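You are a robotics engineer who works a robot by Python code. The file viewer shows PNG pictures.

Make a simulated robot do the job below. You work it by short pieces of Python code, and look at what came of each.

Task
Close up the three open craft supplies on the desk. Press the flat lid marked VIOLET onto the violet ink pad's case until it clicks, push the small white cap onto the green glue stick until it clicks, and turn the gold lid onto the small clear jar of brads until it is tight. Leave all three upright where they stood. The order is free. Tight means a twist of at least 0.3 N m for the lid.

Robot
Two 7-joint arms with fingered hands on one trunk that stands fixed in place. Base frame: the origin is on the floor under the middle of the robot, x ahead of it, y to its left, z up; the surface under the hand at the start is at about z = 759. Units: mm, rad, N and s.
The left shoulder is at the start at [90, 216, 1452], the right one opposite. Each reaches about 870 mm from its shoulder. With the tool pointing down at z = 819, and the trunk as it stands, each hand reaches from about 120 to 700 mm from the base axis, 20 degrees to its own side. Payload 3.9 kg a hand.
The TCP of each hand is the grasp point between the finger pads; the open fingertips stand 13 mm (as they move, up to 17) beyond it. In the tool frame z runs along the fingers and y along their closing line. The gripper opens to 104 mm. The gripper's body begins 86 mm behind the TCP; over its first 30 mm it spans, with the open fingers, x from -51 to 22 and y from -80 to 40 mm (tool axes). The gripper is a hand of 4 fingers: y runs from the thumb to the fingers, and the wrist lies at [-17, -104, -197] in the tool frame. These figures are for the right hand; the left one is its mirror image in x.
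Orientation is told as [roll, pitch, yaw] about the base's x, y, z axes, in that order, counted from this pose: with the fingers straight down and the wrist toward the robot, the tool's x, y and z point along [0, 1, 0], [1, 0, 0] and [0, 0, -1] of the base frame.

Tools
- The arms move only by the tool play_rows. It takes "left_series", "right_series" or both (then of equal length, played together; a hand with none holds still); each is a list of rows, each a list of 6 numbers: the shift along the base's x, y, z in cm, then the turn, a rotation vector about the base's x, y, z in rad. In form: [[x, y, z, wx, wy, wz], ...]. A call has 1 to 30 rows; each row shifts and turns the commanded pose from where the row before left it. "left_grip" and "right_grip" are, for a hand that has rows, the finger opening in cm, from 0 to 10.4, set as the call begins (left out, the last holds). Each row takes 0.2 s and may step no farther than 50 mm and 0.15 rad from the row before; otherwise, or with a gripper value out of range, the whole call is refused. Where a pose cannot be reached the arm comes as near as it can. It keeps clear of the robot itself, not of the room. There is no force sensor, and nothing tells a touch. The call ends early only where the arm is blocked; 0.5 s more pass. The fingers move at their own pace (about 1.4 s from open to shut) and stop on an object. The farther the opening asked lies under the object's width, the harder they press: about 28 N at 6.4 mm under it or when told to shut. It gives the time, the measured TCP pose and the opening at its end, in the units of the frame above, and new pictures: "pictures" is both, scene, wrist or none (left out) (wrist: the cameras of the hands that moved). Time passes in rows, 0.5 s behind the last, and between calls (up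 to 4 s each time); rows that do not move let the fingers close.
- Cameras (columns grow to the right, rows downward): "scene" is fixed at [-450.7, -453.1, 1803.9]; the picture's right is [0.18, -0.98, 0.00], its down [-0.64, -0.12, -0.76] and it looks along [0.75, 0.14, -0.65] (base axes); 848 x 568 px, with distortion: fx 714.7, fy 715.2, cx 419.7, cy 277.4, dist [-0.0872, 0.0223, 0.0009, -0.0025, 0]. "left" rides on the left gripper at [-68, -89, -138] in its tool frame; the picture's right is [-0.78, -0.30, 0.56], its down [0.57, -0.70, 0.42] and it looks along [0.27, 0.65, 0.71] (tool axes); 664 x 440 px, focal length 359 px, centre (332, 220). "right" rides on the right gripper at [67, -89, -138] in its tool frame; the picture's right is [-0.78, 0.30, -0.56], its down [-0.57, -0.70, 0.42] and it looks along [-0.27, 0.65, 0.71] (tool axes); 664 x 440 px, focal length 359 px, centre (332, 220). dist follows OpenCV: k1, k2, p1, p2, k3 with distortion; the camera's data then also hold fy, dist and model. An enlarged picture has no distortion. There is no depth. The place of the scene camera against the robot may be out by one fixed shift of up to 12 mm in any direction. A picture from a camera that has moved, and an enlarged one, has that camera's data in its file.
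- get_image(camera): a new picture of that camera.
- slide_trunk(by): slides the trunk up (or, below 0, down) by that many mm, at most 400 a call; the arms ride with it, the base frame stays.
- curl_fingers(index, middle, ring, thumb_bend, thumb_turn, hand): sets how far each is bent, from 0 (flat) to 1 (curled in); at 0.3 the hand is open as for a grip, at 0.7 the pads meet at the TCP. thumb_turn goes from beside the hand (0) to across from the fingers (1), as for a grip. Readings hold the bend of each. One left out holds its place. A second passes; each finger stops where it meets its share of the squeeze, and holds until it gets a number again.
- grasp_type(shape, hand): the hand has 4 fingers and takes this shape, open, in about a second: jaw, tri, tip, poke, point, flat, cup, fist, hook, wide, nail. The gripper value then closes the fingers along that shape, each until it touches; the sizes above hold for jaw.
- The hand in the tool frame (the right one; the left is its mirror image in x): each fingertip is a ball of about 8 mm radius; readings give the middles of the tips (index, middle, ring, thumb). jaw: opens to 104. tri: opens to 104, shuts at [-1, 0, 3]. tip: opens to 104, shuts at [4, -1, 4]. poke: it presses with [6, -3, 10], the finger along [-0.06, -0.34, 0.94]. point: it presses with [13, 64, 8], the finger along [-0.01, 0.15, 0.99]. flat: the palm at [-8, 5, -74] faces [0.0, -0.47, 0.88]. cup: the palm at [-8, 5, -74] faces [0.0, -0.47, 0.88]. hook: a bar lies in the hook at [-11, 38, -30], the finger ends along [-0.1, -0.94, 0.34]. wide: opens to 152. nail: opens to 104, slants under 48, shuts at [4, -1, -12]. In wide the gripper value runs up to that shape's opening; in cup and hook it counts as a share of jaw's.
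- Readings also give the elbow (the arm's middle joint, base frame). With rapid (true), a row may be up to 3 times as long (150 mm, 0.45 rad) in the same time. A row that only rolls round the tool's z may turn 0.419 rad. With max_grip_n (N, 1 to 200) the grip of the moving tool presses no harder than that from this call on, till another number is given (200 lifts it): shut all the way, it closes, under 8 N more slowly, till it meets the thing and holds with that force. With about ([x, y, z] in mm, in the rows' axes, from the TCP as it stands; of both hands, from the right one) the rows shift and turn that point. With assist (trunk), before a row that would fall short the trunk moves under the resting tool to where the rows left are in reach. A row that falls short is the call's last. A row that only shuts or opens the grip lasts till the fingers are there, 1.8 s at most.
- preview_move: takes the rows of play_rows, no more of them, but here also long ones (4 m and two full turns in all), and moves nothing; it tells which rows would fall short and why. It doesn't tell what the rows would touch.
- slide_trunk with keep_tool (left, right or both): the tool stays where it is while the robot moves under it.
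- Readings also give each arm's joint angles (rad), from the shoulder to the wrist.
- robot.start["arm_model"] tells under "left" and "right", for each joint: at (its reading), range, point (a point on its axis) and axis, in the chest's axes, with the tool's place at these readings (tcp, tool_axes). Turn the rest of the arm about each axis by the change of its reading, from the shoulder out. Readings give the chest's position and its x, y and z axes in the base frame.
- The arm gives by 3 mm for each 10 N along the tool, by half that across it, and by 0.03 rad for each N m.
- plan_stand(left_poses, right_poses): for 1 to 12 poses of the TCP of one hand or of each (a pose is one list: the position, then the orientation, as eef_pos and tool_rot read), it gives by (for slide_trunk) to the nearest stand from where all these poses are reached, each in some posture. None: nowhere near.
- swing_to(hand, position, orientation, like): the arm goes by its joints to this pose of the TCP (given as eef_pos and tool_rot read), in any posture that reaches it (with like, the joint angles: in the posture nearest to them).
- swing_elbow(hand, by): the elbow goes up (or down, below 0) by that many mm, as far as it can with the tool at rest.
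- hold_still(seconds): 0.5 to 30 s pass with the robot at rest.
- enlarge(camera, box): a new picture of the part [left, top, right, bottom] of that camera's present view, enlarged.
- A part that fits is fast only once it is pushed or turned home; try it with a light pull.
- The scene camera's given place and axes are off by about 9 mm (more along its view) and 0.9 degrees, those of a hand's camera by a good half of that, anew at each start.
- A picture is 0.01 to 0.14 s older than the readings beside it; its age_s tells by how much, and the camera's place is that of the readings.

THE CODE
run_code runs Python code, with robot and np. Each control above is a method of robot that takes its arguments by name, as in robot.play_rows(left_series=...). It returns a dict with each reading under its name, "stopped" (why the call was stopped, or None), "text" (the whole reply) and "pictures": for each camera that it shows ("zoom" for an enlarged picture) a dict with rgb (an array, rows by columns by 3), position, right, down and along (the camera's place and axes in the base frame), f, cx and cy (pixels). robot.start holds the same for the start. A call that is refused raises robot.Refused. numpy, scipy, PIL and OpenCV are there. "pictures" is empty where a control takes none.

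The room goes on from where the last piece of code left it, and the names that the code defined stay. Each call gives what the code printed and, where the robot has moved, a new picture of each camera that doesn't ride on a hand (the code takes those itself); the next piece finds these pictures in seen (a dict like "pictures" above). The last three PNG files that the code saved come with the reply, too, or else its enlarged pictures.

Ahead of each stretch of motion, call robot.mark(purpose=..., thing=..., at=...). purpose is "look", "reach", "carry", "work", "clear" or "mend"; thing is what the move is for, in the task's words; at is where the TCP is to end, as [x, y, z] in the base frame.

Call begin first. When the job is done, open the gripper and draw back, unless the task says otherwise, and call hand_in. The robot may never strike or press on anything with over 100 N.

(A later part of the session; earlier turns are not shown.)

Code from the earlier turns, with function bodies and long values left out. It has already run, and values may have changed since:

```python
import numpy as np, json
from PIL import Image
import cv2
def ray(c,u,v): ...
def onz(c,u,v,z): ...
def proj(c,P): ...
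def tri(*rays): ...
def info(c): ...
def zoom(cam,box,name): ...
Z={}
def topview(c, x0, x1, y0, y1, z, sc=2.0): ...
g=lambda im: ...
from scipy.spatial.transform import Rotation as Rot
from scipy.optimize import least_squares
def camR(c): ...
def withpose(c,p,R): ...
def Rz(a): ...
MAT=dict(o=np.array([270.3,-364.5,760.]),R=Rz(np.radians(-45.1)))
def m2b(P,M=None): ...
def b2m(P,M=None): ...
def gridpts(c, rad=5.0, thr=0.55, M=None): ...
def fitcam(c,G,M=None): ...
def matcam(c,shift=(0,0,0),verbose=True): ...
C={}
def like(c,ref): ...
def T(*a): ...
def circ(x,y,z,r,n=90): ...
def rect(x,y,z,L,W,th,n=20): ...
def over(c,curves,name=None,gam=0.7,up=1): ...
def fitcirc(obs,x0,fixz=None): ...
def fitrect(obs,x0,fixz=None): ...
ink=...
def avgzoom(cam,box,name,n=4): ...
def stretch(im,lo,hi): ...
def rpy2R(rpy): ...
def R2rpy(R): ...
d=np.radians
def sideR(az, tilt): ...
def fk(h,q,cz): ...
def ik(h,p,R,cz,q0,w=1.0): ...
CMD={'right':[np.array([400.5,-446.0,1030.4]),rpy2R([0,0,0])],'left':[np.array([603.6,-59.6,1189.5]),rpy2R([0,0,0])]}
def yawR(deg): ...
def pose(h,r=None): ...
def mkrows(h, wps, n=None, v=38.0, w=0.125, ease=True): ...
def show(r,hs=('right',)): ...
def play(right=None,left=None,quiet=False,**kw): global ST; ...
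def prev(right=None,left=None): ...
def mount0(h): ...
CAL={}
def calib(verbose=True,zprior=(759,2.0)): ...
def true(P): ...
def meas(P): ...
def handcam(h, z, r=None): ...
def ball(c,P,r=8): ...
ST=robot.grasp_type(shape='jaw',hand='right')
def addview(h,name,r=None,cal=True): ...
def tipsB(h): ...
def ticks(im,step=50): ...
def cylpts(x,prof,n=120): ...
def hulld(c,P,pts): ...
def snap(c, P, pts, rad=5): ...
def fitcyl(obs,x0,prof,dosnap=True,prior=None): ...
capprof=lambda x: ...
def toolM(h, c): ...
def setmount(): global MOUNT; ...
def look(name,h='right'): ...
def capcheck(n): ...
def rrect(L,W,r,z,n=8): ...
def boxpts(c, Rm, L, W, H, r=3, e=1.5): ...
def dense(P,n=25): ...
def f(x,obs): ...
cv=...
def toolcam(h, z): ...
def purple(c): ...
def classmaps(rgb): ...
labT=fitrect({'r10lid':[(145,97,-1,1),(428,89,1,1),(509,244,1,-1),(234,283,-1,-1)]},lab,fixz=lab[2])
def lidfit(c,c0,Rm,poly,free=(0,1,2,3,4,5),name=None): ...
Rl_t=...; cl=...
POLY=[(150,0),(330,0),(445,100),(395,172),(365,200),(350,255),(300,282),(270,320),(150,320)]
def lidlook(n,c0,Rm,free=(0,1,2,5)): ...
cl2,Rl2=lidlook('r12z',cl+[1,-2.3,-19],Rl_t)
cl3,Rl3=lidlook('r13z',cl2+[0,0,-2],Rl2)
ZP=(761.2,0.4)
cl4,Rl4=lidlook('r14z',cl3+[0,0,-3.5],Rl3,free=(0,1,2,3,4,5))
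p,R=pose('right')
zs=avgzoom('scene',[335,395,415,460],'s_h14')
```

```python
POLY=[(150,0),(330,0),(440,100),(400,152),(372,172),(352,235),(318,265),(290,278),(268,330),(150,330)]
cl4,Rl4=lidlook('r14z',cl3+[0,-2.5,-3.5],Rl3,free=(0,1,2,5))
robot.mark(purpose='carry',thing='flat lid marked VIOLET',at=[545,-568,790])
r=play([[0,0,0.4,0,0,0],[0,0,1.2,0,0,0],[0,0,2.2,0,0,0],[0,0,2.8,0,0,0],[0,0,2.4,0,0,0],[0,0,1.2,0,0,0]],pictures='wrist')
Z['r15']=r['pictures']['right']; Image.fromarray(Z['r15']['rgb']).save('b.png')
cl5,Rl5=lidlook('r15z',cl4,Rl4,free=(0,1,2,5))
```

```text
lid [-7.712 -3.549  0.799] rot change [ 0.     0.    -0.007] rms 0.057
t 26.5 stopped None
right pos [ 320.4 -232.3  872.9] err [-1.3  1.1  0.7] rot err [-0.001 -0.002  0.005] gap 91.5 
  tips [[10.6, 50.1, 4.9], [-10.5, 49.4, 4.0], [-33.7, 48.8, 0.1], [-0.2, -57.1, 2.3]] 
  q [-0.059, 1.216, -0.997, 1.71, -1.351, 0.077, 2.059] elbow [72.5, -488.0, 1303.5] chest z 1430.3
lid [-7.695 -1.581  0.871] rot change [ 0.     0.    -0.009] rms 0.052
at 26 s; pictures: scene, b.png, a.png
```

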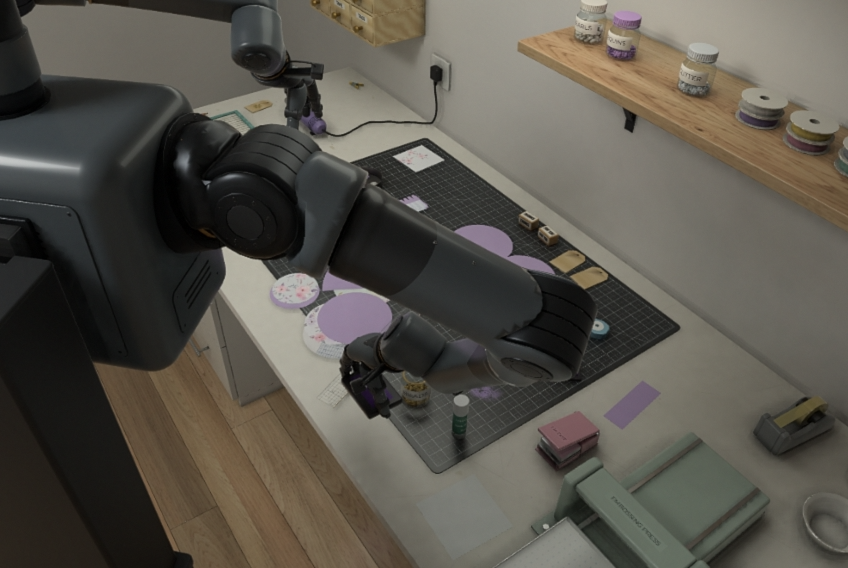

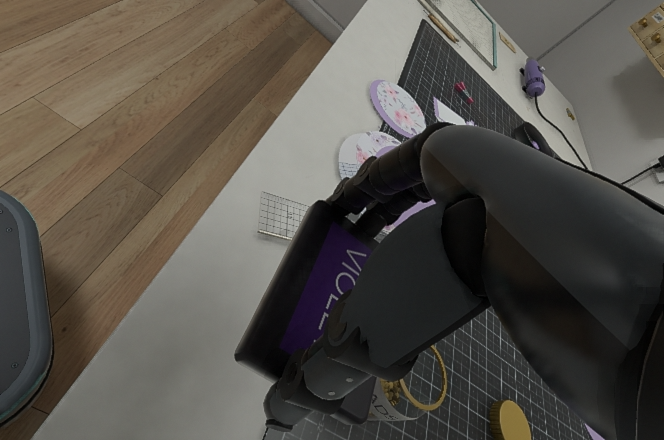

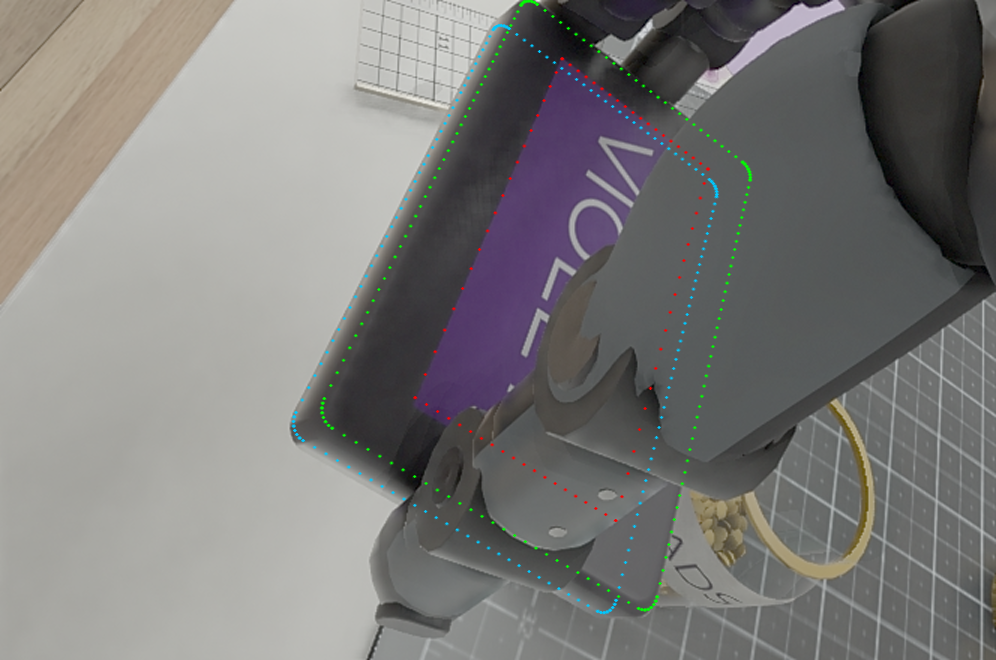

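```python
print(true([415.2,-300.4,833]),true([562.3,-401.5,772.4]),true(ink[:3]))
F=lambda p:[float(v) for v in p]
Rp=[[545,-568,785,0,0,d(5)],[545,-568,840,0,0,d(5)],[558,-402,775,0,0,d(20)],[410,-302,840,0,0,d(60)],[410,-302,840,0,0,d(-30)]]
for p in Rp: print(np.round(p,2),robot.plan_stand(right_poses=[F(p)])['text'])
print('all right',robot.plan_stand(right_poses=[F(p) for p in Rp])['text'])
for az in (-90,-105,-120,-135):
  for t in (20,30,40):
    p=[410,-302,795,*R2rpy(sideR(d(az),d(t)))]
    s_=robot.plan_stand(left_poses=[F(p)])['text']
    out=[]
    for drop in (200,250,300):
        q1,e=ik('left',np.array(p[:3]),sideR(d(az),d(t)),1430-drop,np.array([1.2,0.3,-1.6,1.2,-2,0.3,-1.5]))
        out.append((q1.round(2).tolist(),round(e,1),fk('left',q1,1430-drop)[2][3].round().tolist()))
    print(az,t,s_); [print('    ',o) for o in out]
```

```text
[ 410.255 -301.644  834.021] [ 557.72  -402.211  773.421] [ 546.845 -568.239  776.763]
[ 545.   -568.    785.      0.      0.      0.09] by: -400.0
[ 545.   -568.    840.      0.      0.      0.09] by: -400.0
[ 558.   -402.    775.      0.      0.      0.35] by: -300.0
[ 410.   -302.    840.      0.      0.      1.05] by: -100.0
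[ 410.   -302.    840.      0.      0.     -0.52] by: 0.0
all right by: -400.0
-90 20 by: -300.0
     ([0.22, -0.07, -0.9, 1.07, -2.53, -0.05, -2.26], np.float64(0.0), [149.0, 176.0, 954.0])
     ([0.13, -0.07, -0.81, 1.33, -2.83, 0.17, -2.06], np.float64(0.0), [126.0, 180.0, 898.0])
     ([0.05, -0.11, -0.76, 1.49, -2.83, 0.32, -2.16], np.float64(0.0), [105.0, 170.0, 846.0])
-90 30 by: -300.0
     ([0.03, -0.2, -0.7, 1.21, -2.83, 0.23, -2.38], np.float64(0.0), [102.0, 147.0, 951.0])
     ([-0.13, -0.3, -0.63, 1.38, -2.83, 0.38, -2.59], np.float64(0.1), [63.0, 122.0, 908.0])
     ([-0.23, -0.37, -0.61, 1.52, -2.83, 0.5, -2.7], np.float64(8.6), [41.0, 102.0, 867.0])
-90 40 by: -300.0
     ([-0.14, -0.37, -0.53, 1.24, -2.83, 0.35, -2.82], np.float64(17.9), [63.0, 105.0, 965.0])
     ([1.88, -0.26, -2.1, 1.41, -2.83, 0.82, 0.3], np.float64(0.1), [316.0, 32.0, 1208.0])
     ([1.73, 0.0, -1.86, 1.56, -2.83, 0.87, -0.08], np.float64(0.1), [357.0, 99.0, 1153.0])
-105 20 by: -300.0
     ([0.78, 0.09, -1.46, 0.95, -2.18, -0.23, -1.85], np.float64(0.0), [281.0, 193.0, 1023.0])
     ([0.68, 0.16, -1.25, 1.19, -2.33, -0.01, -1.88], np.float64(0.0), [268.0, 220.0, 960.0])
     ([0.65, 0.21, -1.14, 1.38, -2.53, 0.17, -1.72], np.float64(0.0), [266.0, 235.0, 909.0])
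-105 30 by: -300.0
     ([0.65, 0.1, -1.21, 1.12, -2.59, 0.13, -1.79], np.float64(0.0), [259.0, 204.0, 1003.0])
     ([0.69, 0.17, -1.18, 1.33, -2.72, 0.29, -1.6], np.float64(0.0), [273.0, 222.0, 964.0])
     ([0.78, 0.23, -1.19, 1.49, -2.74, 0.41, -1.46], np.float64(0.0), [295.0, 233.0, 935.0])
-105 40 by: -300.0
     ([0.74, 0.1, -1.25, 1.24, -2.83, 0.39, -1.54], np.float64(0.0), [279.0, 200.0, 1020.0])
     ([0.89, 0.18, -1.31, 1.4, -2.82, 0.5, -1.36], np.float64(0.0), [311.0, 211.0, 1003.0])
     ([1.01, 0.23, -1.31, 1.52, -2.75, 0.6, -1.29], np.float64(0.0), [334.0, 218.0, 985.0])
-120 20 by: -400.0
     ([1.12, -0.02, -1.84, 0.76, -2.35, -0.46, -1.23], np.float64(0.0), [323.0, 142.0, 1088.0])
     ([1.2, 0.11, -1.78, 1.0, -2.27, -0.36, -1.31], np.float64(0.0), [347.0, 170.0, 1066.0])
     ([1.27, 0.21, -1.73, 1.18, -2.2, -0.27, -1.35], np.float64(0.0), [361.0, 191.0, 1043.0])
-120 30 by: -400.0
     ([1.2, 0.02, -1.84, 0.9, -2.28, -0.26, -1.36], np.float64(0.0), [339.0, 149.0, 1110.0])
     ([1.27, 0.14, -1.78, 1.1, -2.2, -0.17, -1.43], np.float64(0.0), [356.0, 172.0, 1087.0])
     ([1.34, 0.23, -1.72, 1.25, -2.13, -0.08, -1.47], np.float64(0.0), [368.0, 191.0, 1064.0])
-120 40 by: -300.0
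     ([1.26, 0.04, -1.82, 1.0, -2.2, -0.06, -1.51], np.float64(0.0), [347.0, 149.0, 1127.0])
     ([1.3, 0.15, -1.73, 1.17, -2.13, 0.04, -1.6], np.float64(0.0), [360.0, 173.0, 1097.0])
     ([1.35, 0.24, -1.64, 1.31, -2.09, 0.14, -1.63], np.float64(0.0), [369.0, 192.0, 1068.0])
-135 20 by: -500.0
     ([1.12, -0.28, -1.88, 0.29, -2.8, -0.83, -0.79], np.float64(0.1), [289.0, 78.0, 1086.0])
     ([1.33, -0.07, -1.97, 0.71, -2.51, -0.68, -0.89], np.float64(0.0), [340.0, 114.0, 1088.0])
     ([1.47, 0.04, -1.94, 0.93, -2.43, -0.6, -0.91], np.float64(0.0), [361.0, 133.0, 1081.0])
-135 30 by: -400.0
     ([1.31, -0.17, -2.05, 0.61, -2.56, -0.59, -0.91], np.float64(0.0), [325.0, 95.0, 1126.0])
     ([1.47, -0.04, -2.02, 0.87, -2.45, -0.5, -0.96], np.float64(0.0), [352.0, 113.0, 1124.0])
     ([1.6, 0.05, -1.99, 1.04, -2.38, -0.45, -0.95], np.float64(0.0), [365.0, 125.0, 1118.0])
-135 40 by: -400.0
     ([1.46, -0.15, -2.11, 0.78, -2.47, -0.4, -0.98], np.float64(0.0), [337.0, 90.0, 1162.0])
     ([1.61, -0.05, -2.08, 0.98, -2.38, -0.35, -1.0], np.float64(0.0), [354.0, 101.0, 1159.0])
     ([1.74, 0.03, -2.05, 1.13, -2.32, -0.32, -0.98], np.float64(0.0), [361.0, 108.0, 1155.0])
at 26 s; pictures: scene
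```

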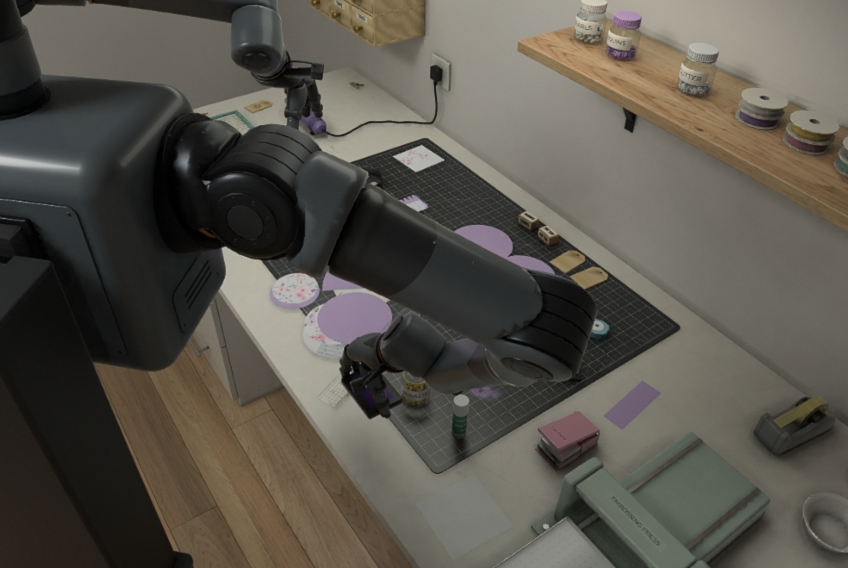

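```python
for p,y in [([321,-233,872],45),([470,-455,880],18)]:
    q=np.array(ST['right_joint angles'])
    for drop in (0,50,100,150,200,250):
        q,e=ik('right',np.array(p),yawR(y),1430-drop,q); print(drop,q,round(e,1),fk('right',q,1430-drop)[2][3].round())
    for p2,y2 in [([510,-520,860],10),([545,-568,800],5),([545,-568,780],5),([558,-402,775],20),([410,-302,840],60),([410,-302,840],20),([410,-302,840],-30),([410,-302,840],-60)]:
        q,e=ik('right',np.array(p2),yawR(y2),1430-250,q); print('   ',p2,y2,q,round(e,1),fk('right',q,1180)[2][3].round())
Rp_=Rz(d(5.35-44.7))@CMD['right'][1]
prev(mkrows('right',[([470,-455,880],Rz(d(-27))@CMD['right'][1]),([545,-568,820],Rp_),([545,-568,785],None)]))
```

```text
0 [ 0.001  1.236 -1.023  1.713 -1.584  0.103  2.339] 0.0 [  86. -488. 1311.]
50 [-0.09   1.344 -0.839  1.889 -1.823  0.212  2.631] 0.0 [  74. -500. 1293.]
100 [-0.133  1.483 -0.731  2.044 -1.859  0.252  2.775] 0.0 [  73. -510. 1284.]
150 [-0.148  1.661 -0.657  2.177 -1.794  0.239  2.858] 0.0 [  79. -513. 1286.]
200 [-0.138  1.891 -0.634  2.29  -1.547  0.15   2.775] 0.0 [  90. -504. 1302.]
250 [ 0.415  2.095 -1.217  2.444 -1.033  0.096  2.281] 0.1 [  73. -486. 1303.]
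    [510, -520, 860] 10 [ 0.451  1.782 -1.138  1.501 -0.564  0.386  2.182] 0.0 [ 114. -507. 1226.]
    [545, -568, 800] 5 [ 0.51   1.514 -1.189  1.135 -0.557  0.431  2.13 ] 0.0 [ 152. -503. 1159.]
    [545, -568, 780] 5 [ 0.488  1.462 -1.177  1.09  -0.538  0.42   2.088] 0.0 [ 156. -500. 1144.]
    [558, -402, 775] 20 [ 0.712  1.459 -1.376  1.409 -0.858  0.3    2.336] 0.0 [ 181. -494. 1160.]
    [410, -302, 840] 60 [ 0.576  1.817 -1.3    1.989 -0.631  0.47   1.639] 0.0 [ 112. -506. 1237.]
    [410, -302, 840] 20 [ 0.55   1.915 -1.408  2.369  0.094 -0.307  1.411] 0.0 [  94. -503. 1258.]
    [410, -302, 840] -30 [-0.006  1.532 -0.743  2.483  0.235 -1.266  1.828] 0.1 [  92. -511. 1149.]
    [410, -302, 840] -60 [ 0.141  1.233 -0.787  2.417  0.323 -1.789  2.118] 0.0 [ 121. -487. 1069.]
0 [ 0.024  1.077 -0.659  1.119 -0.963  0.366  1.904] 0.0 [ 100. -469. 1278.]
50 [-0.001  1.251 -0.674  1.295 -0.977  0.345  2.06 ] 0.0 [  94. -492. 1272.]
100 [-0.027  1.412 -0.657  1.439 -0.967  0.341  2.172] 0.0 [  90. -506. 1266.]
150 [-0.076  1.564 -0.601  1.558 -0.919  0.348  2.24 ] 0.0 [  86. -512. 1260.]
200 [-0.18   1.718 -0.488  1.655 -0.807  0.355  2.247] 0.0 [  82. -512. 1255.]
250 [-0.578  1.767  0.005  1.684 -0.856  0.446  2.349] 0.0 [  68. -509. 1229.]
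    [510, -520, 860] 10 [-0.091  1.563 -0.324  1.399 -1.087  0.596  2.477] 0.0 [  88. -513. 1167.]
    [545, -568, 800] 5 [ 0.183  1.309 -0.477  1.037 -1.184  0.652  2.379] 0.0 [ 130. -496. 1100.]
    [545, -568, 780] 5 [ 0.194  1.259 -0.487  0.991 -1.185  0.638  2.338] 0.0 [ 134. -491. 1087.]
    [558, -402, 775] 20 [ 0.264  1.264 -0.615  1.343 -1.433  0.584  2.576] 0.0 [ 146. -489. 1089.]
    [410, -302, 840] 60 [-0.253  1.435 -0.188  1.873 -1.212  0.812  2.021] 0.0 [  62. -509. 1133.]
    [410, -302, 840] 20 [-0.796  2.176 -0.052  2.147 -0.667 -0.152  2.434] 0.0 [ 138. -473. 1305.]
    [410, -302, 840] -30 [-0.906  2.536  0.089  2.427  0.285 -0.845  2.64 ] 0.0 [ 215. -410. 1339.]
    [410, -302, 840] -60 [-1.122  2.536  0.484  2.404  0.826 -1.164  2.766] 1.0 [ 234. -411. 1312.]
right hand would fall short: row 11, 12, 13, 14 (row 11: the arm is stretched; short by 10.0 mm and 0.017 rad; the last pose is in reach with the trunk moved by -200.0 mm; with assist the robot looks for a place from which the rows are in reach)
right fingertips at the last pose, as now bent (base frame): [[594.0, -552.0, 781.0], [596.0, -574.0, 782.0], [598.0, -597.0, 786.0], [488.0, -574.0, 782.0]]
at 26 s; pictures: scene
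```

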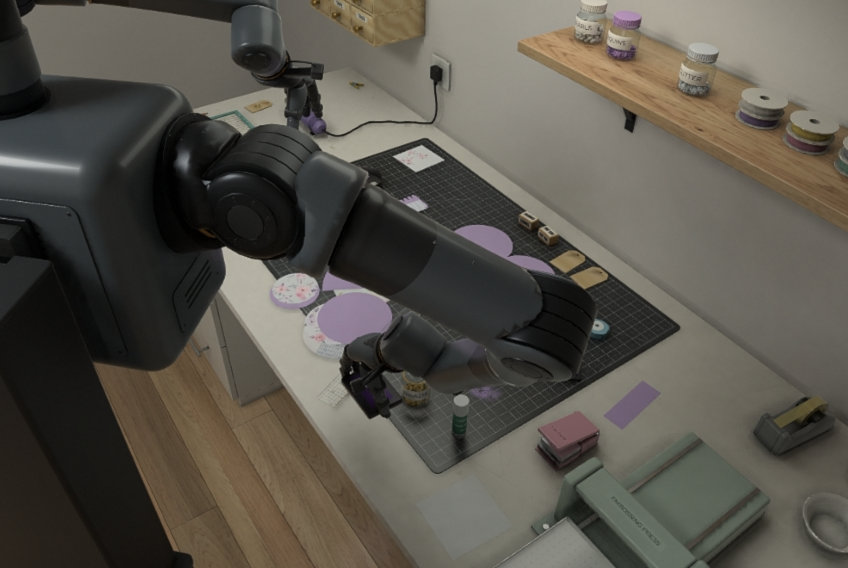

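```python
Rc=CMD['right'][1].copy()
r=play(mkrows('right',[([400,-345,886],Rz(d(-16))@Rc),([485,-478,878],Rz(d(-31))@Rc)],v=38))
r=robot.slide_trunk(by=-220,keep_tool='right'); ST=r; show(r); print(r['left_eef_pos'],r['left_tool_rot'])
CMD['left'][0]=np.array(r['left_eef_pos'])
c=addview('right','r16',cal=False); calib(True,ZP); setmount()
Image.fromarray(Z['r16']['rgb']).save('b.png')
cl6,Rl6=lidlook('r16z',cl5,Rl5,free=(0,1,2,5))
```

```text
t 29.0 stopped None
right pos [ 486.  -477.7  877.2] err [ 1.   0.3 -0.8] rot err [-0.002  0.     0.002] gap 91.2 
  tips [[10.6, 50.1, 4.9], [-10.5, 49.4, 4.0], [-33.5, 48.7, 1.1], [-0.2, -57.1, 2.3]] 
  q [0.061, 1.026, -0.628, 1.011, -0.939, 0.38, 1.881] elbow [107.7, -462.8, 1267.2] chest z 1430.0
t 32.8 stopped None
right pos [ 485.8 -477.3  876.5] err [ 0.8  0.7 -1.5] rot err [-0.002  0.     0.002] gap 91.4 
  tips [[10.6, 50.1, 4.9], [-10.9, 48.5, 4.0], [-33.5, 48.7, 1.1], [-0.2, -57.1, 2.3]] 
  q [-0.19, 1.698, -0.417, 1.59, -0.86, 0.394, 2.335] elbow [82.6, -512.5, 1234.1] chest z 1211.2
[601.8, -61.6, 970.0] [0.001, 0.0, -0.001]
113 med err 0.08 dp [-0.7  1.5  0.5] drot deg [-0.03 -0.   -0.03]
cam in tool [  65.035  -89.147 -138.349]
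mat [-4.676 -2.073  1.028  0.001] +- [0.398 0.328 0.393 0.002]
right [-1.12  -3.552 -3.383  0.006 -0.     0.005] +- [0.297 0.366 0.436 0.001 0.001 0.002]
left [ 1.763  1.215 -6.863  0.004 -0.004 -0.002] +- [0.692 1.026 0.584 0.001 0.001 0.002]
view noise
 [[ 0.195 -0.638  1.169 -0.486  0.06  -0.086]
 [ 0.348  0.233 -0.248  0.266 -0.957 -0.002]
 [ 0.117 -0.121 -1.003 -0.324  1.393  0.209]
 [-0.17  -0.181 -0.259 -0.392  0.322  0.037]
 [-0.507  0.683  0.381 -0.41  -0.051 -0.391]
 [ 0.017  0.024  0.093 -0.357  0.358  0.106]]
right [[  65.252  -92.07  -141.281]
 [  64.839  -90.899 -141.039]
 [  65.947  -91.538 -141.906]
 [  65.379  -93.197 -139.152]
 [  64.798  -92.989 -142.113]]
left [[ -66.353  -87.37  -144.777]]
lid [-8.069 -3.002  0.444] rot change [ 0.  0. -0.] rms 0.026
at 33 s; pictures: scene, b.png, a.png
```

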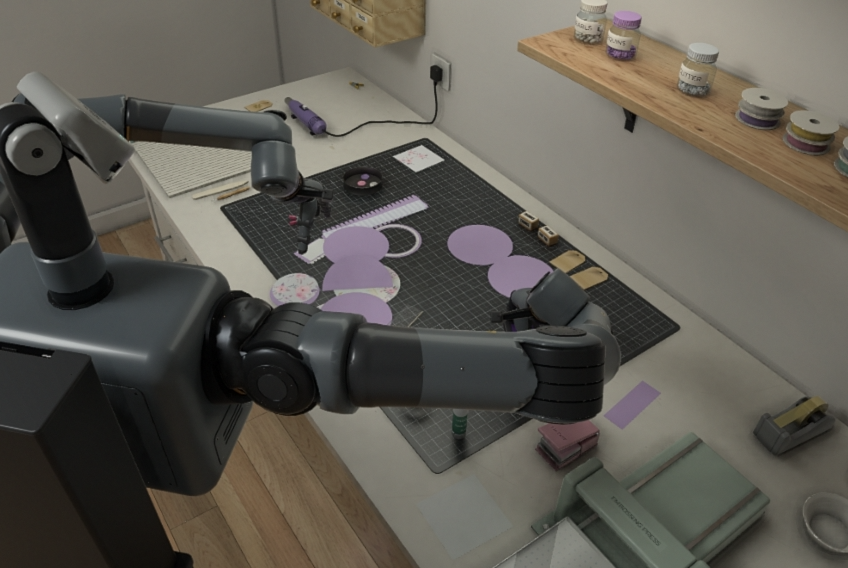

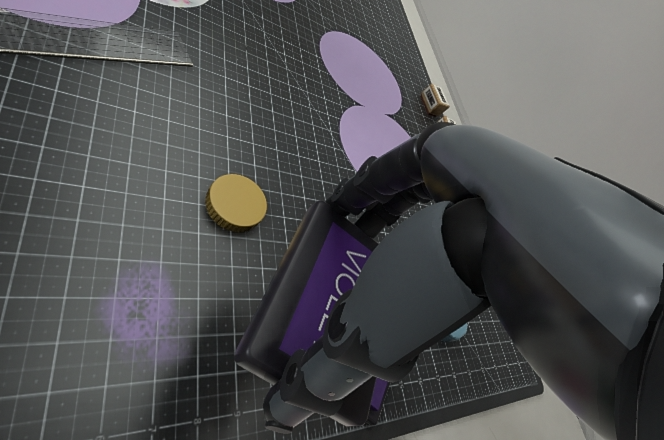

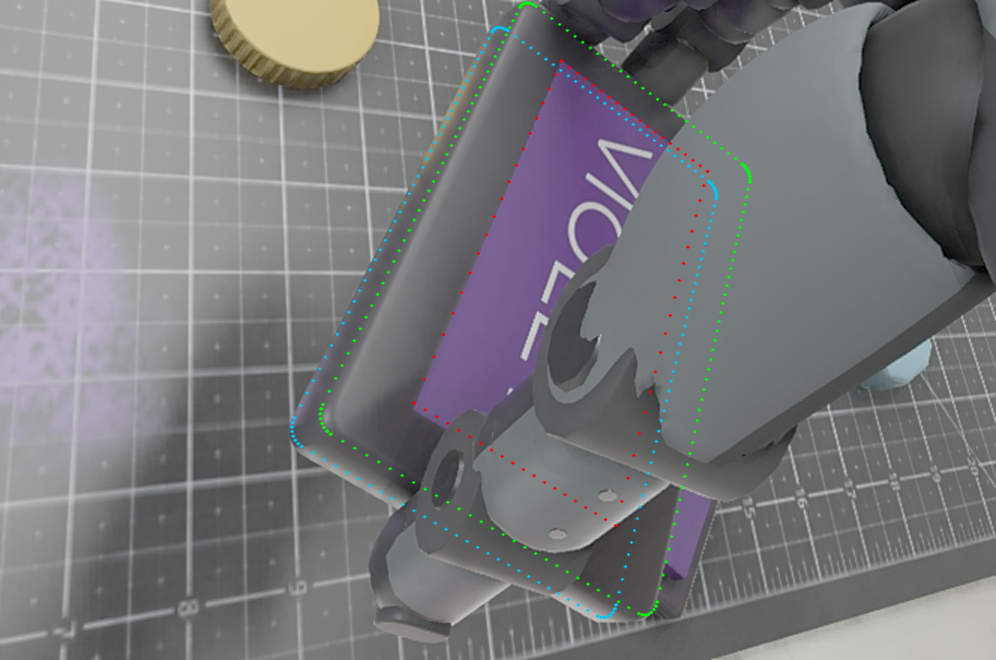

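```python
dyaw=Rot.from_matrix(CAL['M']['R']@MAT['R'].T).as_rotvec()[2]
padT=true(ink[:3]); Rpad=Rz(ink[5]+dyaw)
Rr=Rpad@Rl6.T; pr=np.array([padT[0],padT[1],797])-Rr@cl6
print(pr,R2rpy(Rr))
jarT=true([415.2,-300.4,760])
RL=sideR(d(-105),d(24)); gL=np.array([jarT[0],jarT[1],797.])-3*np.array([np.cos(d(-105)),np.sin(d(-105)),0])
preL=gL-100*RL[:,2]; print(gL,preL)
rl=mkrows('left',[(preL,RL)]); n=len(rl)
rr=mkrows('right',[([535,-553,835],Rr),(pr,None)],n=n); print(n)
prev(rr,rl)
# on to the jar with both hands
sv={h:[CMD[h][0].copy(),CMD[h][1].copy()] for h in CMD}
def longrows(h,wps):
    p,R=CMD[h]; out=[]
    for p2,R2 in wps:
        out.append(np.r_[(np.array(p2)-p)/10,Rot.from_matrix(R2@R.T).as_rotvec()]); p,R=np.array(p2,float),R2
    return np.array(out)
J=lambda z:[jarT[0],jarT[1],z]
wr=[(pr,Rr),([558,-402,830],yawR(55)),([558,-402,776],yawR(55)),([520,-390,870],yawR(70)),(J(865),yawR(100))]+[(J(835),yawR(y)) for y in (100,80,60,40,20,0,-20,-40,-60)]
wl=[(preL,RL)]*2+[(gL,RL)]*(len(wr)-2)
prev(longrows('right',wr),longrows('left',wl))
```

```text
[ 548.428 -560.908  797.518] [ 0.001 -0.022  0.113]
[ 411.232 -299.421  797.   ] [ 434.876 -211.179  837.674]
11
every row is in reach
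left fingertips at the last pose, as now bent (base frame): [[491.0, -232.0, 847.0], [494.0, -224.0, 826.0], [498.0, -211.0, 806.0], [378.0, -195.0, 837.0]]
right fingertips at the last pose, as now bent (base frame): [[598.0, -545.0, 793.0], [599.0, -567.0, 794.0], [602.0, -589.0, 797.0], [493.0, -568.0, 793.0]]
every row is in reach
left fingertips at the last pose, as now bent (base frame): [[468.0, -321.0, 806.0], [471.0, -313.0, 785.0], [474.0, -300.0, 765.0], [355.0, -283.0, 796.0]]
right fingertips at the last pose, as now bent (base frame): [[446.0, -340.0, 829.0], [426.0, -350.0, 830.0], [406.0, -362.0, 833.0], [383.0, -253.0, 832.0]]
at 33 s; pictures: scene
```

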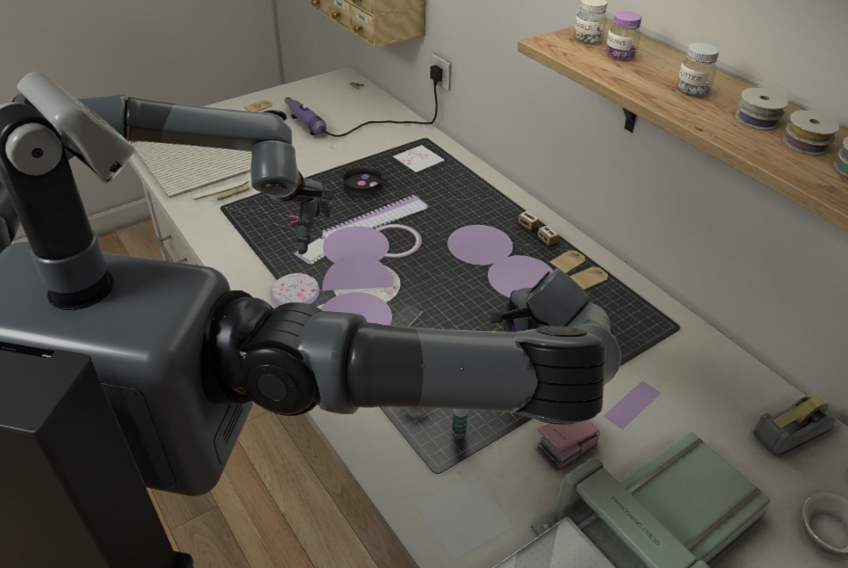

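```python
robot.mark(purpose='carry',thing='flat lid marked VIOLET',at=pr.round().tolist())
r=play(rr,rl,pictures='wrist')
addview('right','r17',r,cal=False); Z['l17']=r['pictures']['left']; Image.fromarray(Z['l17']['rgb']).save('a.png')
addview('left','l17',r,cal=False); calib(True,ZP); setmount()
Image.fromarray(Z['r17']['rgb']).save('b.png')
```

```text
t 35.4 stopped None
right pos [ 549.2 -561.   795.6] err [ 0.8 -0.1 -1.9] rot err [-0.005  0.002  0.004] gap 91.1 
  tips [[11.5, 48.5, 5.0], [-10.9, 48.5, 4.0], [-33.5, 48.7, 1.1], [-0.1, -58.0, 1.9]] 
  q [0.25, 1.279, -0.656, 0.983, -0.997, 0.559, 2.218] elbow [141.6, -491.5, 1122.1] chest z 1210.0
left pos [ 436.3 -209.9  838.7] err [1.4 1.3 1. ] rot err [ 0.001 -0.    -0.004] gap 103.9 
  tips [[-11.9, 58.8, 2.1], [11.1, 60.1, 4.6], [35.1, 59.3, 0.1], [-0.5, -60.6, 1.5]] 
  q [0.789, 0.489, -1.295, 1.517, -2.728, 0.093, -1.323] elbow [297.1, 305.6, 1035.2] chest z 1210.0
54 med err 0.09 dp [-1.  -0.7  0.3] drot deg [0.08 0.09 0.03]
cam in tool [  66.527  -88.382 -138.471]
37 med err 0.07 dp [0.8 0.9 0.1] drot deg [ 0.09 -0.14  0.03]
cam in tool [ -67.452  -90.067 -137.164]
mat [-4.444 -2.357  1.454  0.001] +- [0.304 0.245 0.317 0.001]
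right [-1.507 -3.724 -3.861  0.006  0.     0.005] +- [0.261 0.287 0.36  0.001 0.001 0.001]
left [ 1.597  1.863 -7.689  0.004 -0.003 -0.001] +- [0.392 0.594 0.381 0.001 0.001 0.001]
view noise
 [[ 0.614 -0.578  1.144 -0.717 -0.218 -0.16 ]
 [ 0.389  0.298 -0.234  0.328 -1.217 -0.053]
 [ 0.035 -0.157 -1.005 -0.188  1.146  0.136]
 [-0.253 -0.209 -0.259 -0.265  0.069 -0.041]
 [-0.156  0.788  0.369 -0.584 -0.332 -0.471]
 [-0.746 -0.328  0.024  1.009  1.164  0.384]
 [-0.282 -0.111 -0.264 -1.436  1.268  0.821]
 [ 0.399  0.297  0.03   0.82  -1.314  0.516]]
right [[  64.97   -91.838 -141.707]
 [  64.488  -91.011 -141.466]
 [  65.675  -91.787 -142.332]
 [  65.11   -93.439 -139.584]
 [  64.469  -92.821 -142.536]
 [  64.555  -92.757 -142.574]]
left [[ -66.626  -87.147 -145.203]
 [ -65.836  -88.066 -145.069]]
at 35 s; pictures: scene, a.png, b.png
```

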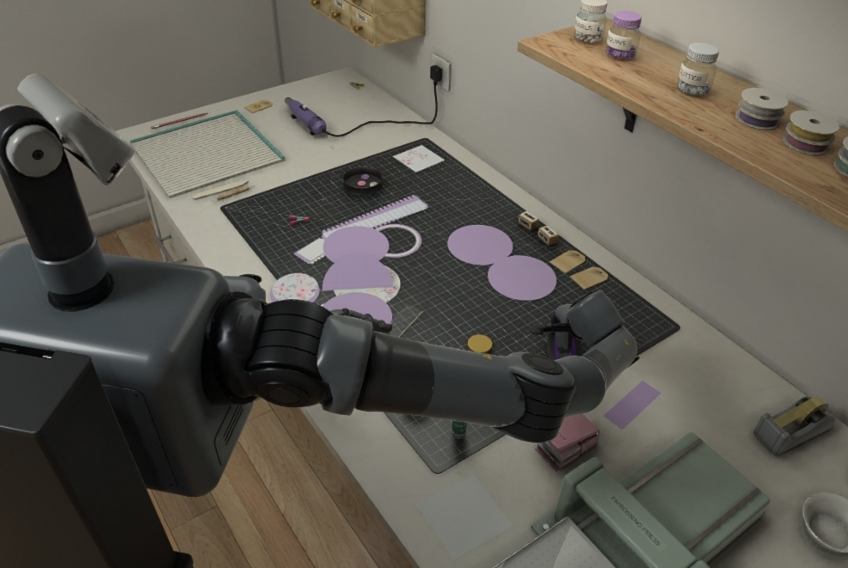

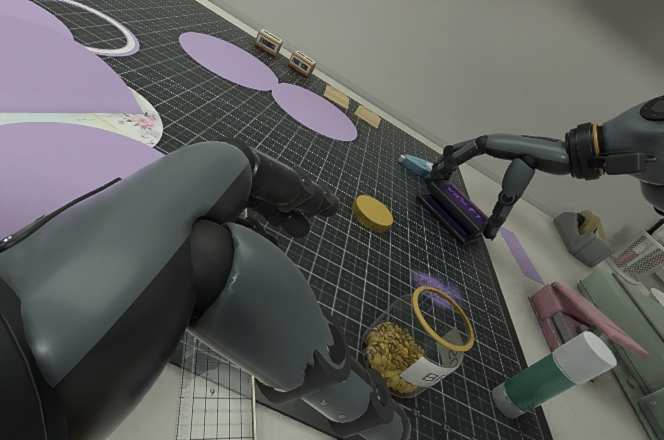

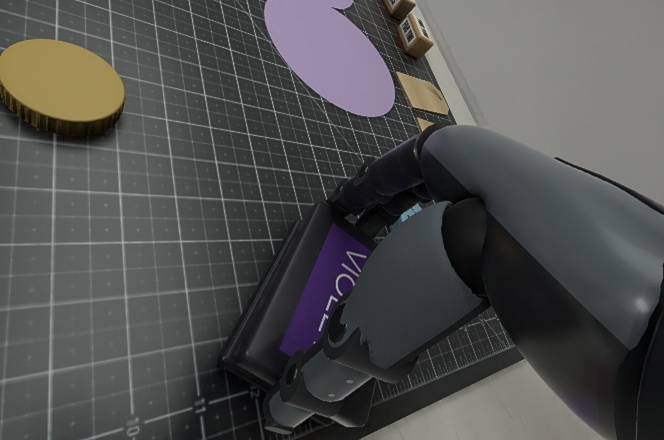

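```python
c=avgzoom('left',[395,160,515,250],'l17y'); C['l17y']=like(c,C['l17'])
c=avgzoom('right',[200,190,410,440],'r17z'); C['r17z']=like(c,C['r17'])
c=avgzoom('scene',[535,318,595,372],'s_h17'); C['s_h17']=like(c,C['s_mat'])
G=lambda im,g=.5,hi=150:(255*np.clip(im/hi,0,1)**g).astype(np.uint8)
def big(n,name,up=1.5,g=.6,hi=130):
    im=cv2.resize(G(C[n]['rgb'].astype(float),g,hi),None,fx=up,fy=up,interpolation=cv2.INTER_CUBIC); H,W=im.shape[:2]
    for x in range(0,int(W/up),50):
        for y in range(0,int(H/up),50): cv2.circle(im,(int((x+.5)*up-.5),int((y+.5)*up-.5)),1,(255,0,0) if x%100==0 and y%100==0 else (0,160,255),-1)
    for x in range(0,int(W/up),100): cv2.putText(im,str(x),(int(x*up)+2,12),0,0.4,(255,255,0),1)
    for y in range(100,int(H/up),100): cv2.putText(im,str(y),(2,int(y*up)-2),0,0.4,(255,255,0),1)
    Image.fromarray(im).save(name+'.png')
big('l17y','a',2);big('r17z','b',2);big('s_h17','c',1)
```

```text
at 35 s; pictures: a.png, b.png, c.png
```

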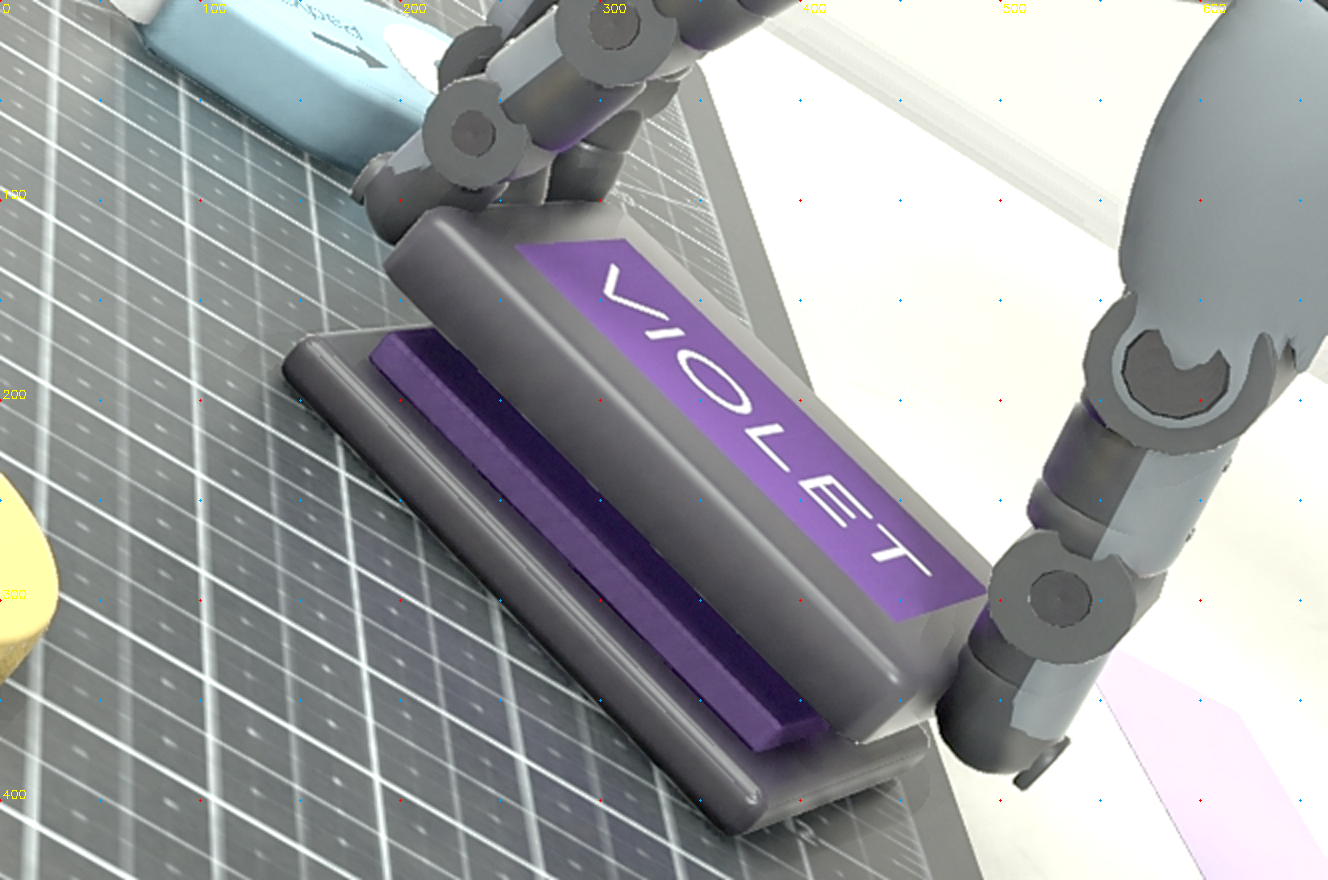

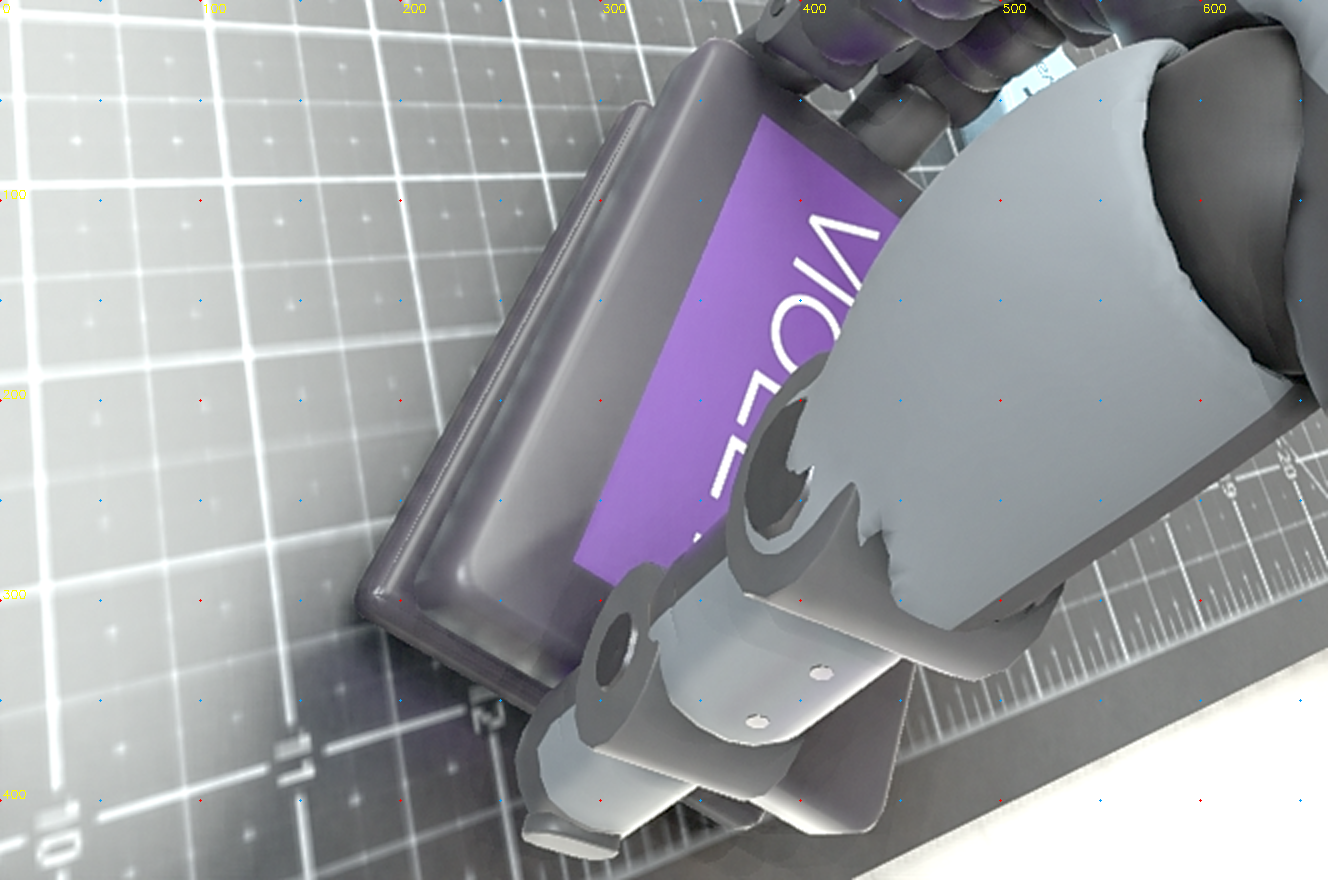

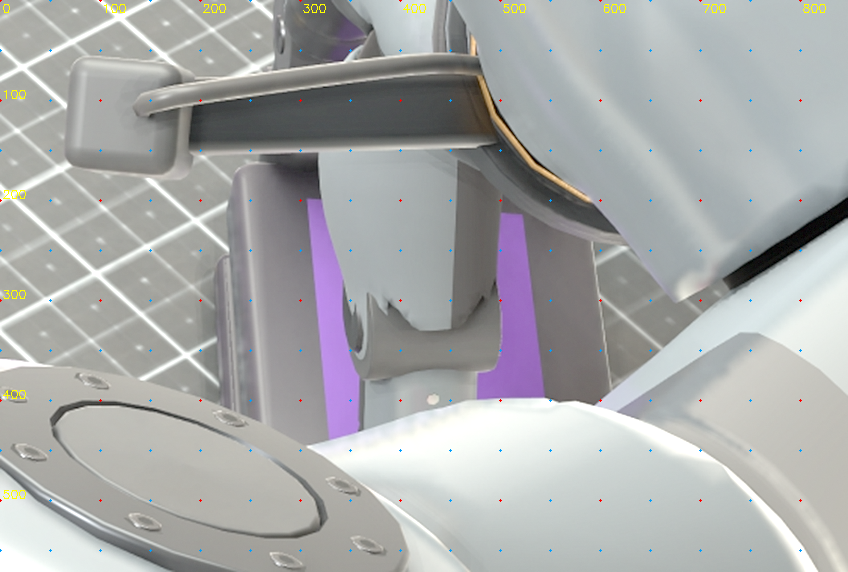

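```python
def fitlid(obs,c0,R0_,L=labT[3],W=labT[4]):
    def f(x):
        R=Rot.from_rotvec(x[3:]).as_matrix()@R0_; out=[]
        for n,pts in obs.items():
            for u,v,sx,sy in pts:
                P=x[:3]+R@np.array([sx*L/2,sy*W/2,0]); out+=list((proj(C[n],P)-[u,v])*np.linalg.norm(P-C[n]['position'])/C[n]['f'])
        return out
    s=least_squares(f,np.r_[c0,0,0,0]); R=Rot.from_rotvec(s.x[3:]).as_matrix()@R0_
    print('lid',s.x[:3],Rot.from_matrix(R).as_euler('xyz',degrees=True),np.round(s.fun,2)); return s.x[:3],R
lc,lR=fitlid({'l17y':[(257.8,121.8,1,1),(312.8,118.8,1,-1),(492.3,297.3,-1,-1),(447.3,310.8,-1,1)],'r17z':[(381.3,57.3,1,1),(286.3,280.3,-1,1)],'s_h17':[(307,199,1,1),(522,214,1,-1)]},[551,-567,796],Rz(ink[5]))
def f(x):
    out=[]
    for n,u,v,sx,sy in [('l17y',192.8,166.3,1,1),('l17y',390.8,362.3,-1,1),('s_pad2',267,107,1,1),('s_pad2',526,125,1,-1),('s_pad2',285,416,-1,1),('s_pad2',558,436,-1,-1),('r_pad',449,219,1,1),('r_pad',528,260,1,-1),('r_pad',408,363,-1,1)]:
        P=x[:3]+Rz(x[5])@np.array([sx*x[3]/2,sy*x[4]/2,0]); out+=list((proj(C[n],P)-[u,v])*np.linalg.norm(P-C[n]['position'])/C[n]['f'])
    return out
s=least_squares(f,ink); ink2=s.x; print('ink',ink2,np.degrees(ink2[5]),np.round(s.fun,1))
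h2=lambda L:[(u/2-.25,v/2-.25) for u,v in L]
obs={'l17y':h2([(283,368),(296,342),(400,497),(600,707),(735,835),(830,803),(380,328)]),'r17z':h2([(635,102),(560,225),(450,425),(357,600),(450,668),(740,829)]),'s_pad2':[(222,130),(228,300),(236,460),(300,498),(500,512),(597,480),(578,300),(563,150),(245,104),(545,128)]}
bp=lambda x:boxpts(np.array([x[0],x[1],760+x[2]]),Rz(x[5]),x[3],x[4],x[2],e=1.2)
g=lambda x,obs:np.concatenate([hulld(C[n],bp(x),p) for n,p in obs.items()])
s=least_squares(g,[551,-567,10,93,64,ink[5]],args=(obs,)); case=s.x; print('case',case,np.degrees(case[5]),s.fun.round(1))
cv=[rect(0,0,0,labT[3],labT[4],0)@lR.T+lc,dense(rrect(93.5,64.5,3,-12.5))@lR.T+lc,rect(*ink2),dense(rrect(case[3],case[4],3,0))@Rz(case[5]).T+[case[0],case[1],760.5],dense(rrect(case[3],case[4],3,0))@Rz(case[5]).T+[case[0],case[1],759+case[2]]]
over(C['l17y'],cv,'a',up=1.6,gam=.5);over(C['r17z'],cv,'b',up=1.6,gam=.5);over(C['s_pad2'],cv[2:],'c',gam=.5);
```

```text
lid [ 550.297 -568.403  794.151] [ 1.656 -1.257  6.269] [ 0.08 -0.17 -0.13 -0.04  0.12 -0.22 -0.21 -0.02 -0.06  0.06 -0.13  0.25  0.02 -0.19 -0.01  0.28]
ink [ 551.809 -567.611  774.823   79.788   49.831    0.093] 5.323419862502322 [ 0.4 -0.6  0.1  0.2 -0.1 -0.1  0.3  0.1  0.6  0.1  0.4  0.2  0.  -0.7 -1.3  0.6 -0.2 -0.7]
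case [ 552.134 -568.057    7.871   94.188   65.095    0.087] 4.979613799049407 [-0.6  0.4 -0.4 -0.3 -0.3  0.2 -0.2  0.7  0.  -0.1 -0.3 -0.2  0.6 -0.1  0.1  0.2  0.1 -0.3 -0.1 -0.2 -0.1  0.1  0. ]
at 35 s; pictures: a.png, b.png, c.png
```

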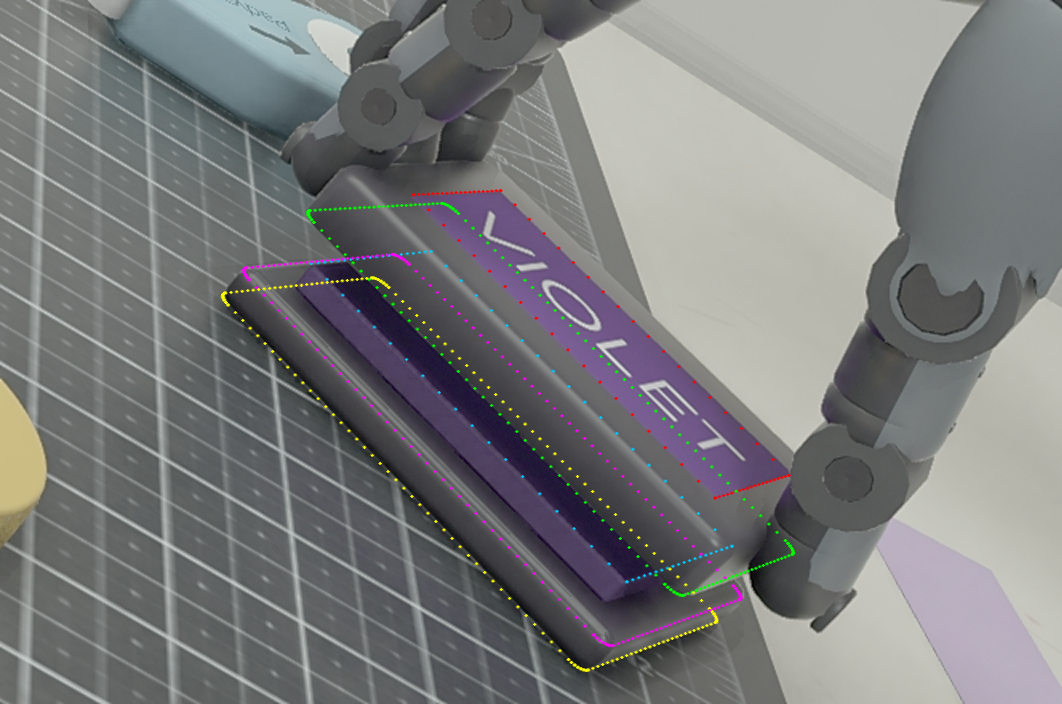

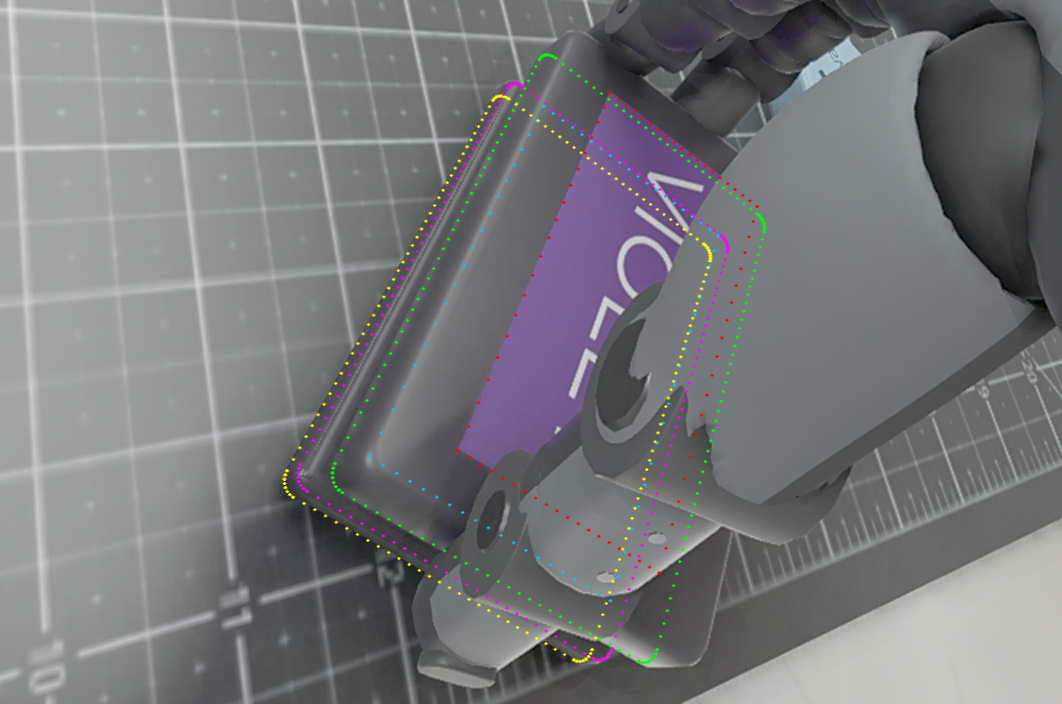

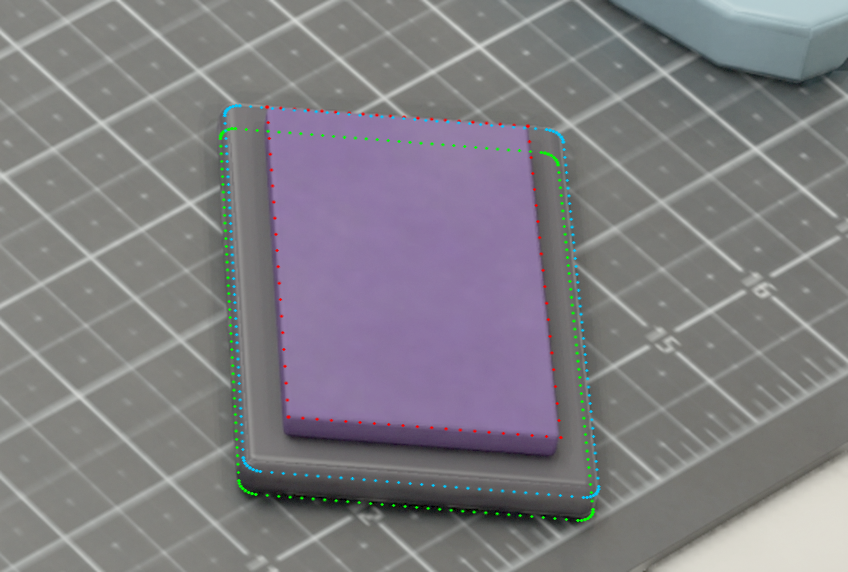

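```python
PAD=np.array([551.8,-567.7]); RPAD=Rz(d(5.2))
p17,R17=toolM('right',C['r17'])
lid_t=R17.T@(lc-p17); lidR_t=R17.T@lR; print(lid_t)
def corr(h,pnow,cnow,Rnow,cdes,Rdes):
    dR=Rdes@Rnow.T; pn=cdes+dR@(pnow-cnow)
    return CMD[h][0]+(pn-pnow), dR@CMD[h][1]
pa,Ra=corr('right',p17,lc,lR,np.r_[PAD,789],RPAD); pb=pa+[0,0,-4.5]
r=play(mkrows('right',[(pa,Ra),(pb,None)],n=5))
def padcheck(n):
    p,R=look('r'+n); c_=p+R@lid_t; R_=R@lidR_t
    print('lid if not slipped',c_,Rot.from_matrix(R_).as_euler('xyz',degrees=True))
    c=avgzoom('left',[395,160,515,250],'l%sy'%n); C['l%sy'%n]=like(c,C['l17'])
    c=avgzoom('right',[200,190,410,440],'r%sz'%n); C['r%sz'%n]=like(c,C['r'+n])
    cv=[rect(0,0,0,labT[3],labT[4],0)@R_.T+c_,dense(rrect(93.5,64.5,3,-12.5))@R_.T+c_]
    over(C['l%sy'%n],cv,'a',up=1.8,gam=.5);over(C['r%sz'%n],cv,'b',up=1.6,gam=.5)
    return p,R,c_,R_
p18,R18,lc18,lR18=padcheck('18')
```

```text
[-8.838 -3.815  0.812]
t 36.9 stopped None
right pos [ 550.6 -560.5  786.6] err [ 0.5 -0.3 -0.9] rot err [ 0.    -0.004  0.002] gap 91.2 
  tips [[11.5, 49.0, 6.6], [-10.9, 48.5, 4.0], [-33.5, 48.7, 1.1], [-0.1, -58.0, 1.9]] 
  q [0.278, 1.278, -0.705, 0.981, -1.045, 0.522, 2.279] elbow [147.7, -487.1, 1119.6] chest z 1209.9
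50 med err 0.08 dp [-0.4  0.4  0. ] drot deg [-0.09  0.04 -0.05]
tool(true) [ 550.014 -560.785  787.083] minus cmd [-0.104 -0.548 -0.446]
lid if not slipped [ 551.278 -567.92   785.073] [ 0.123 -0.318  4.976]
at 37 s; pictures: scene, a.png, b.png
```

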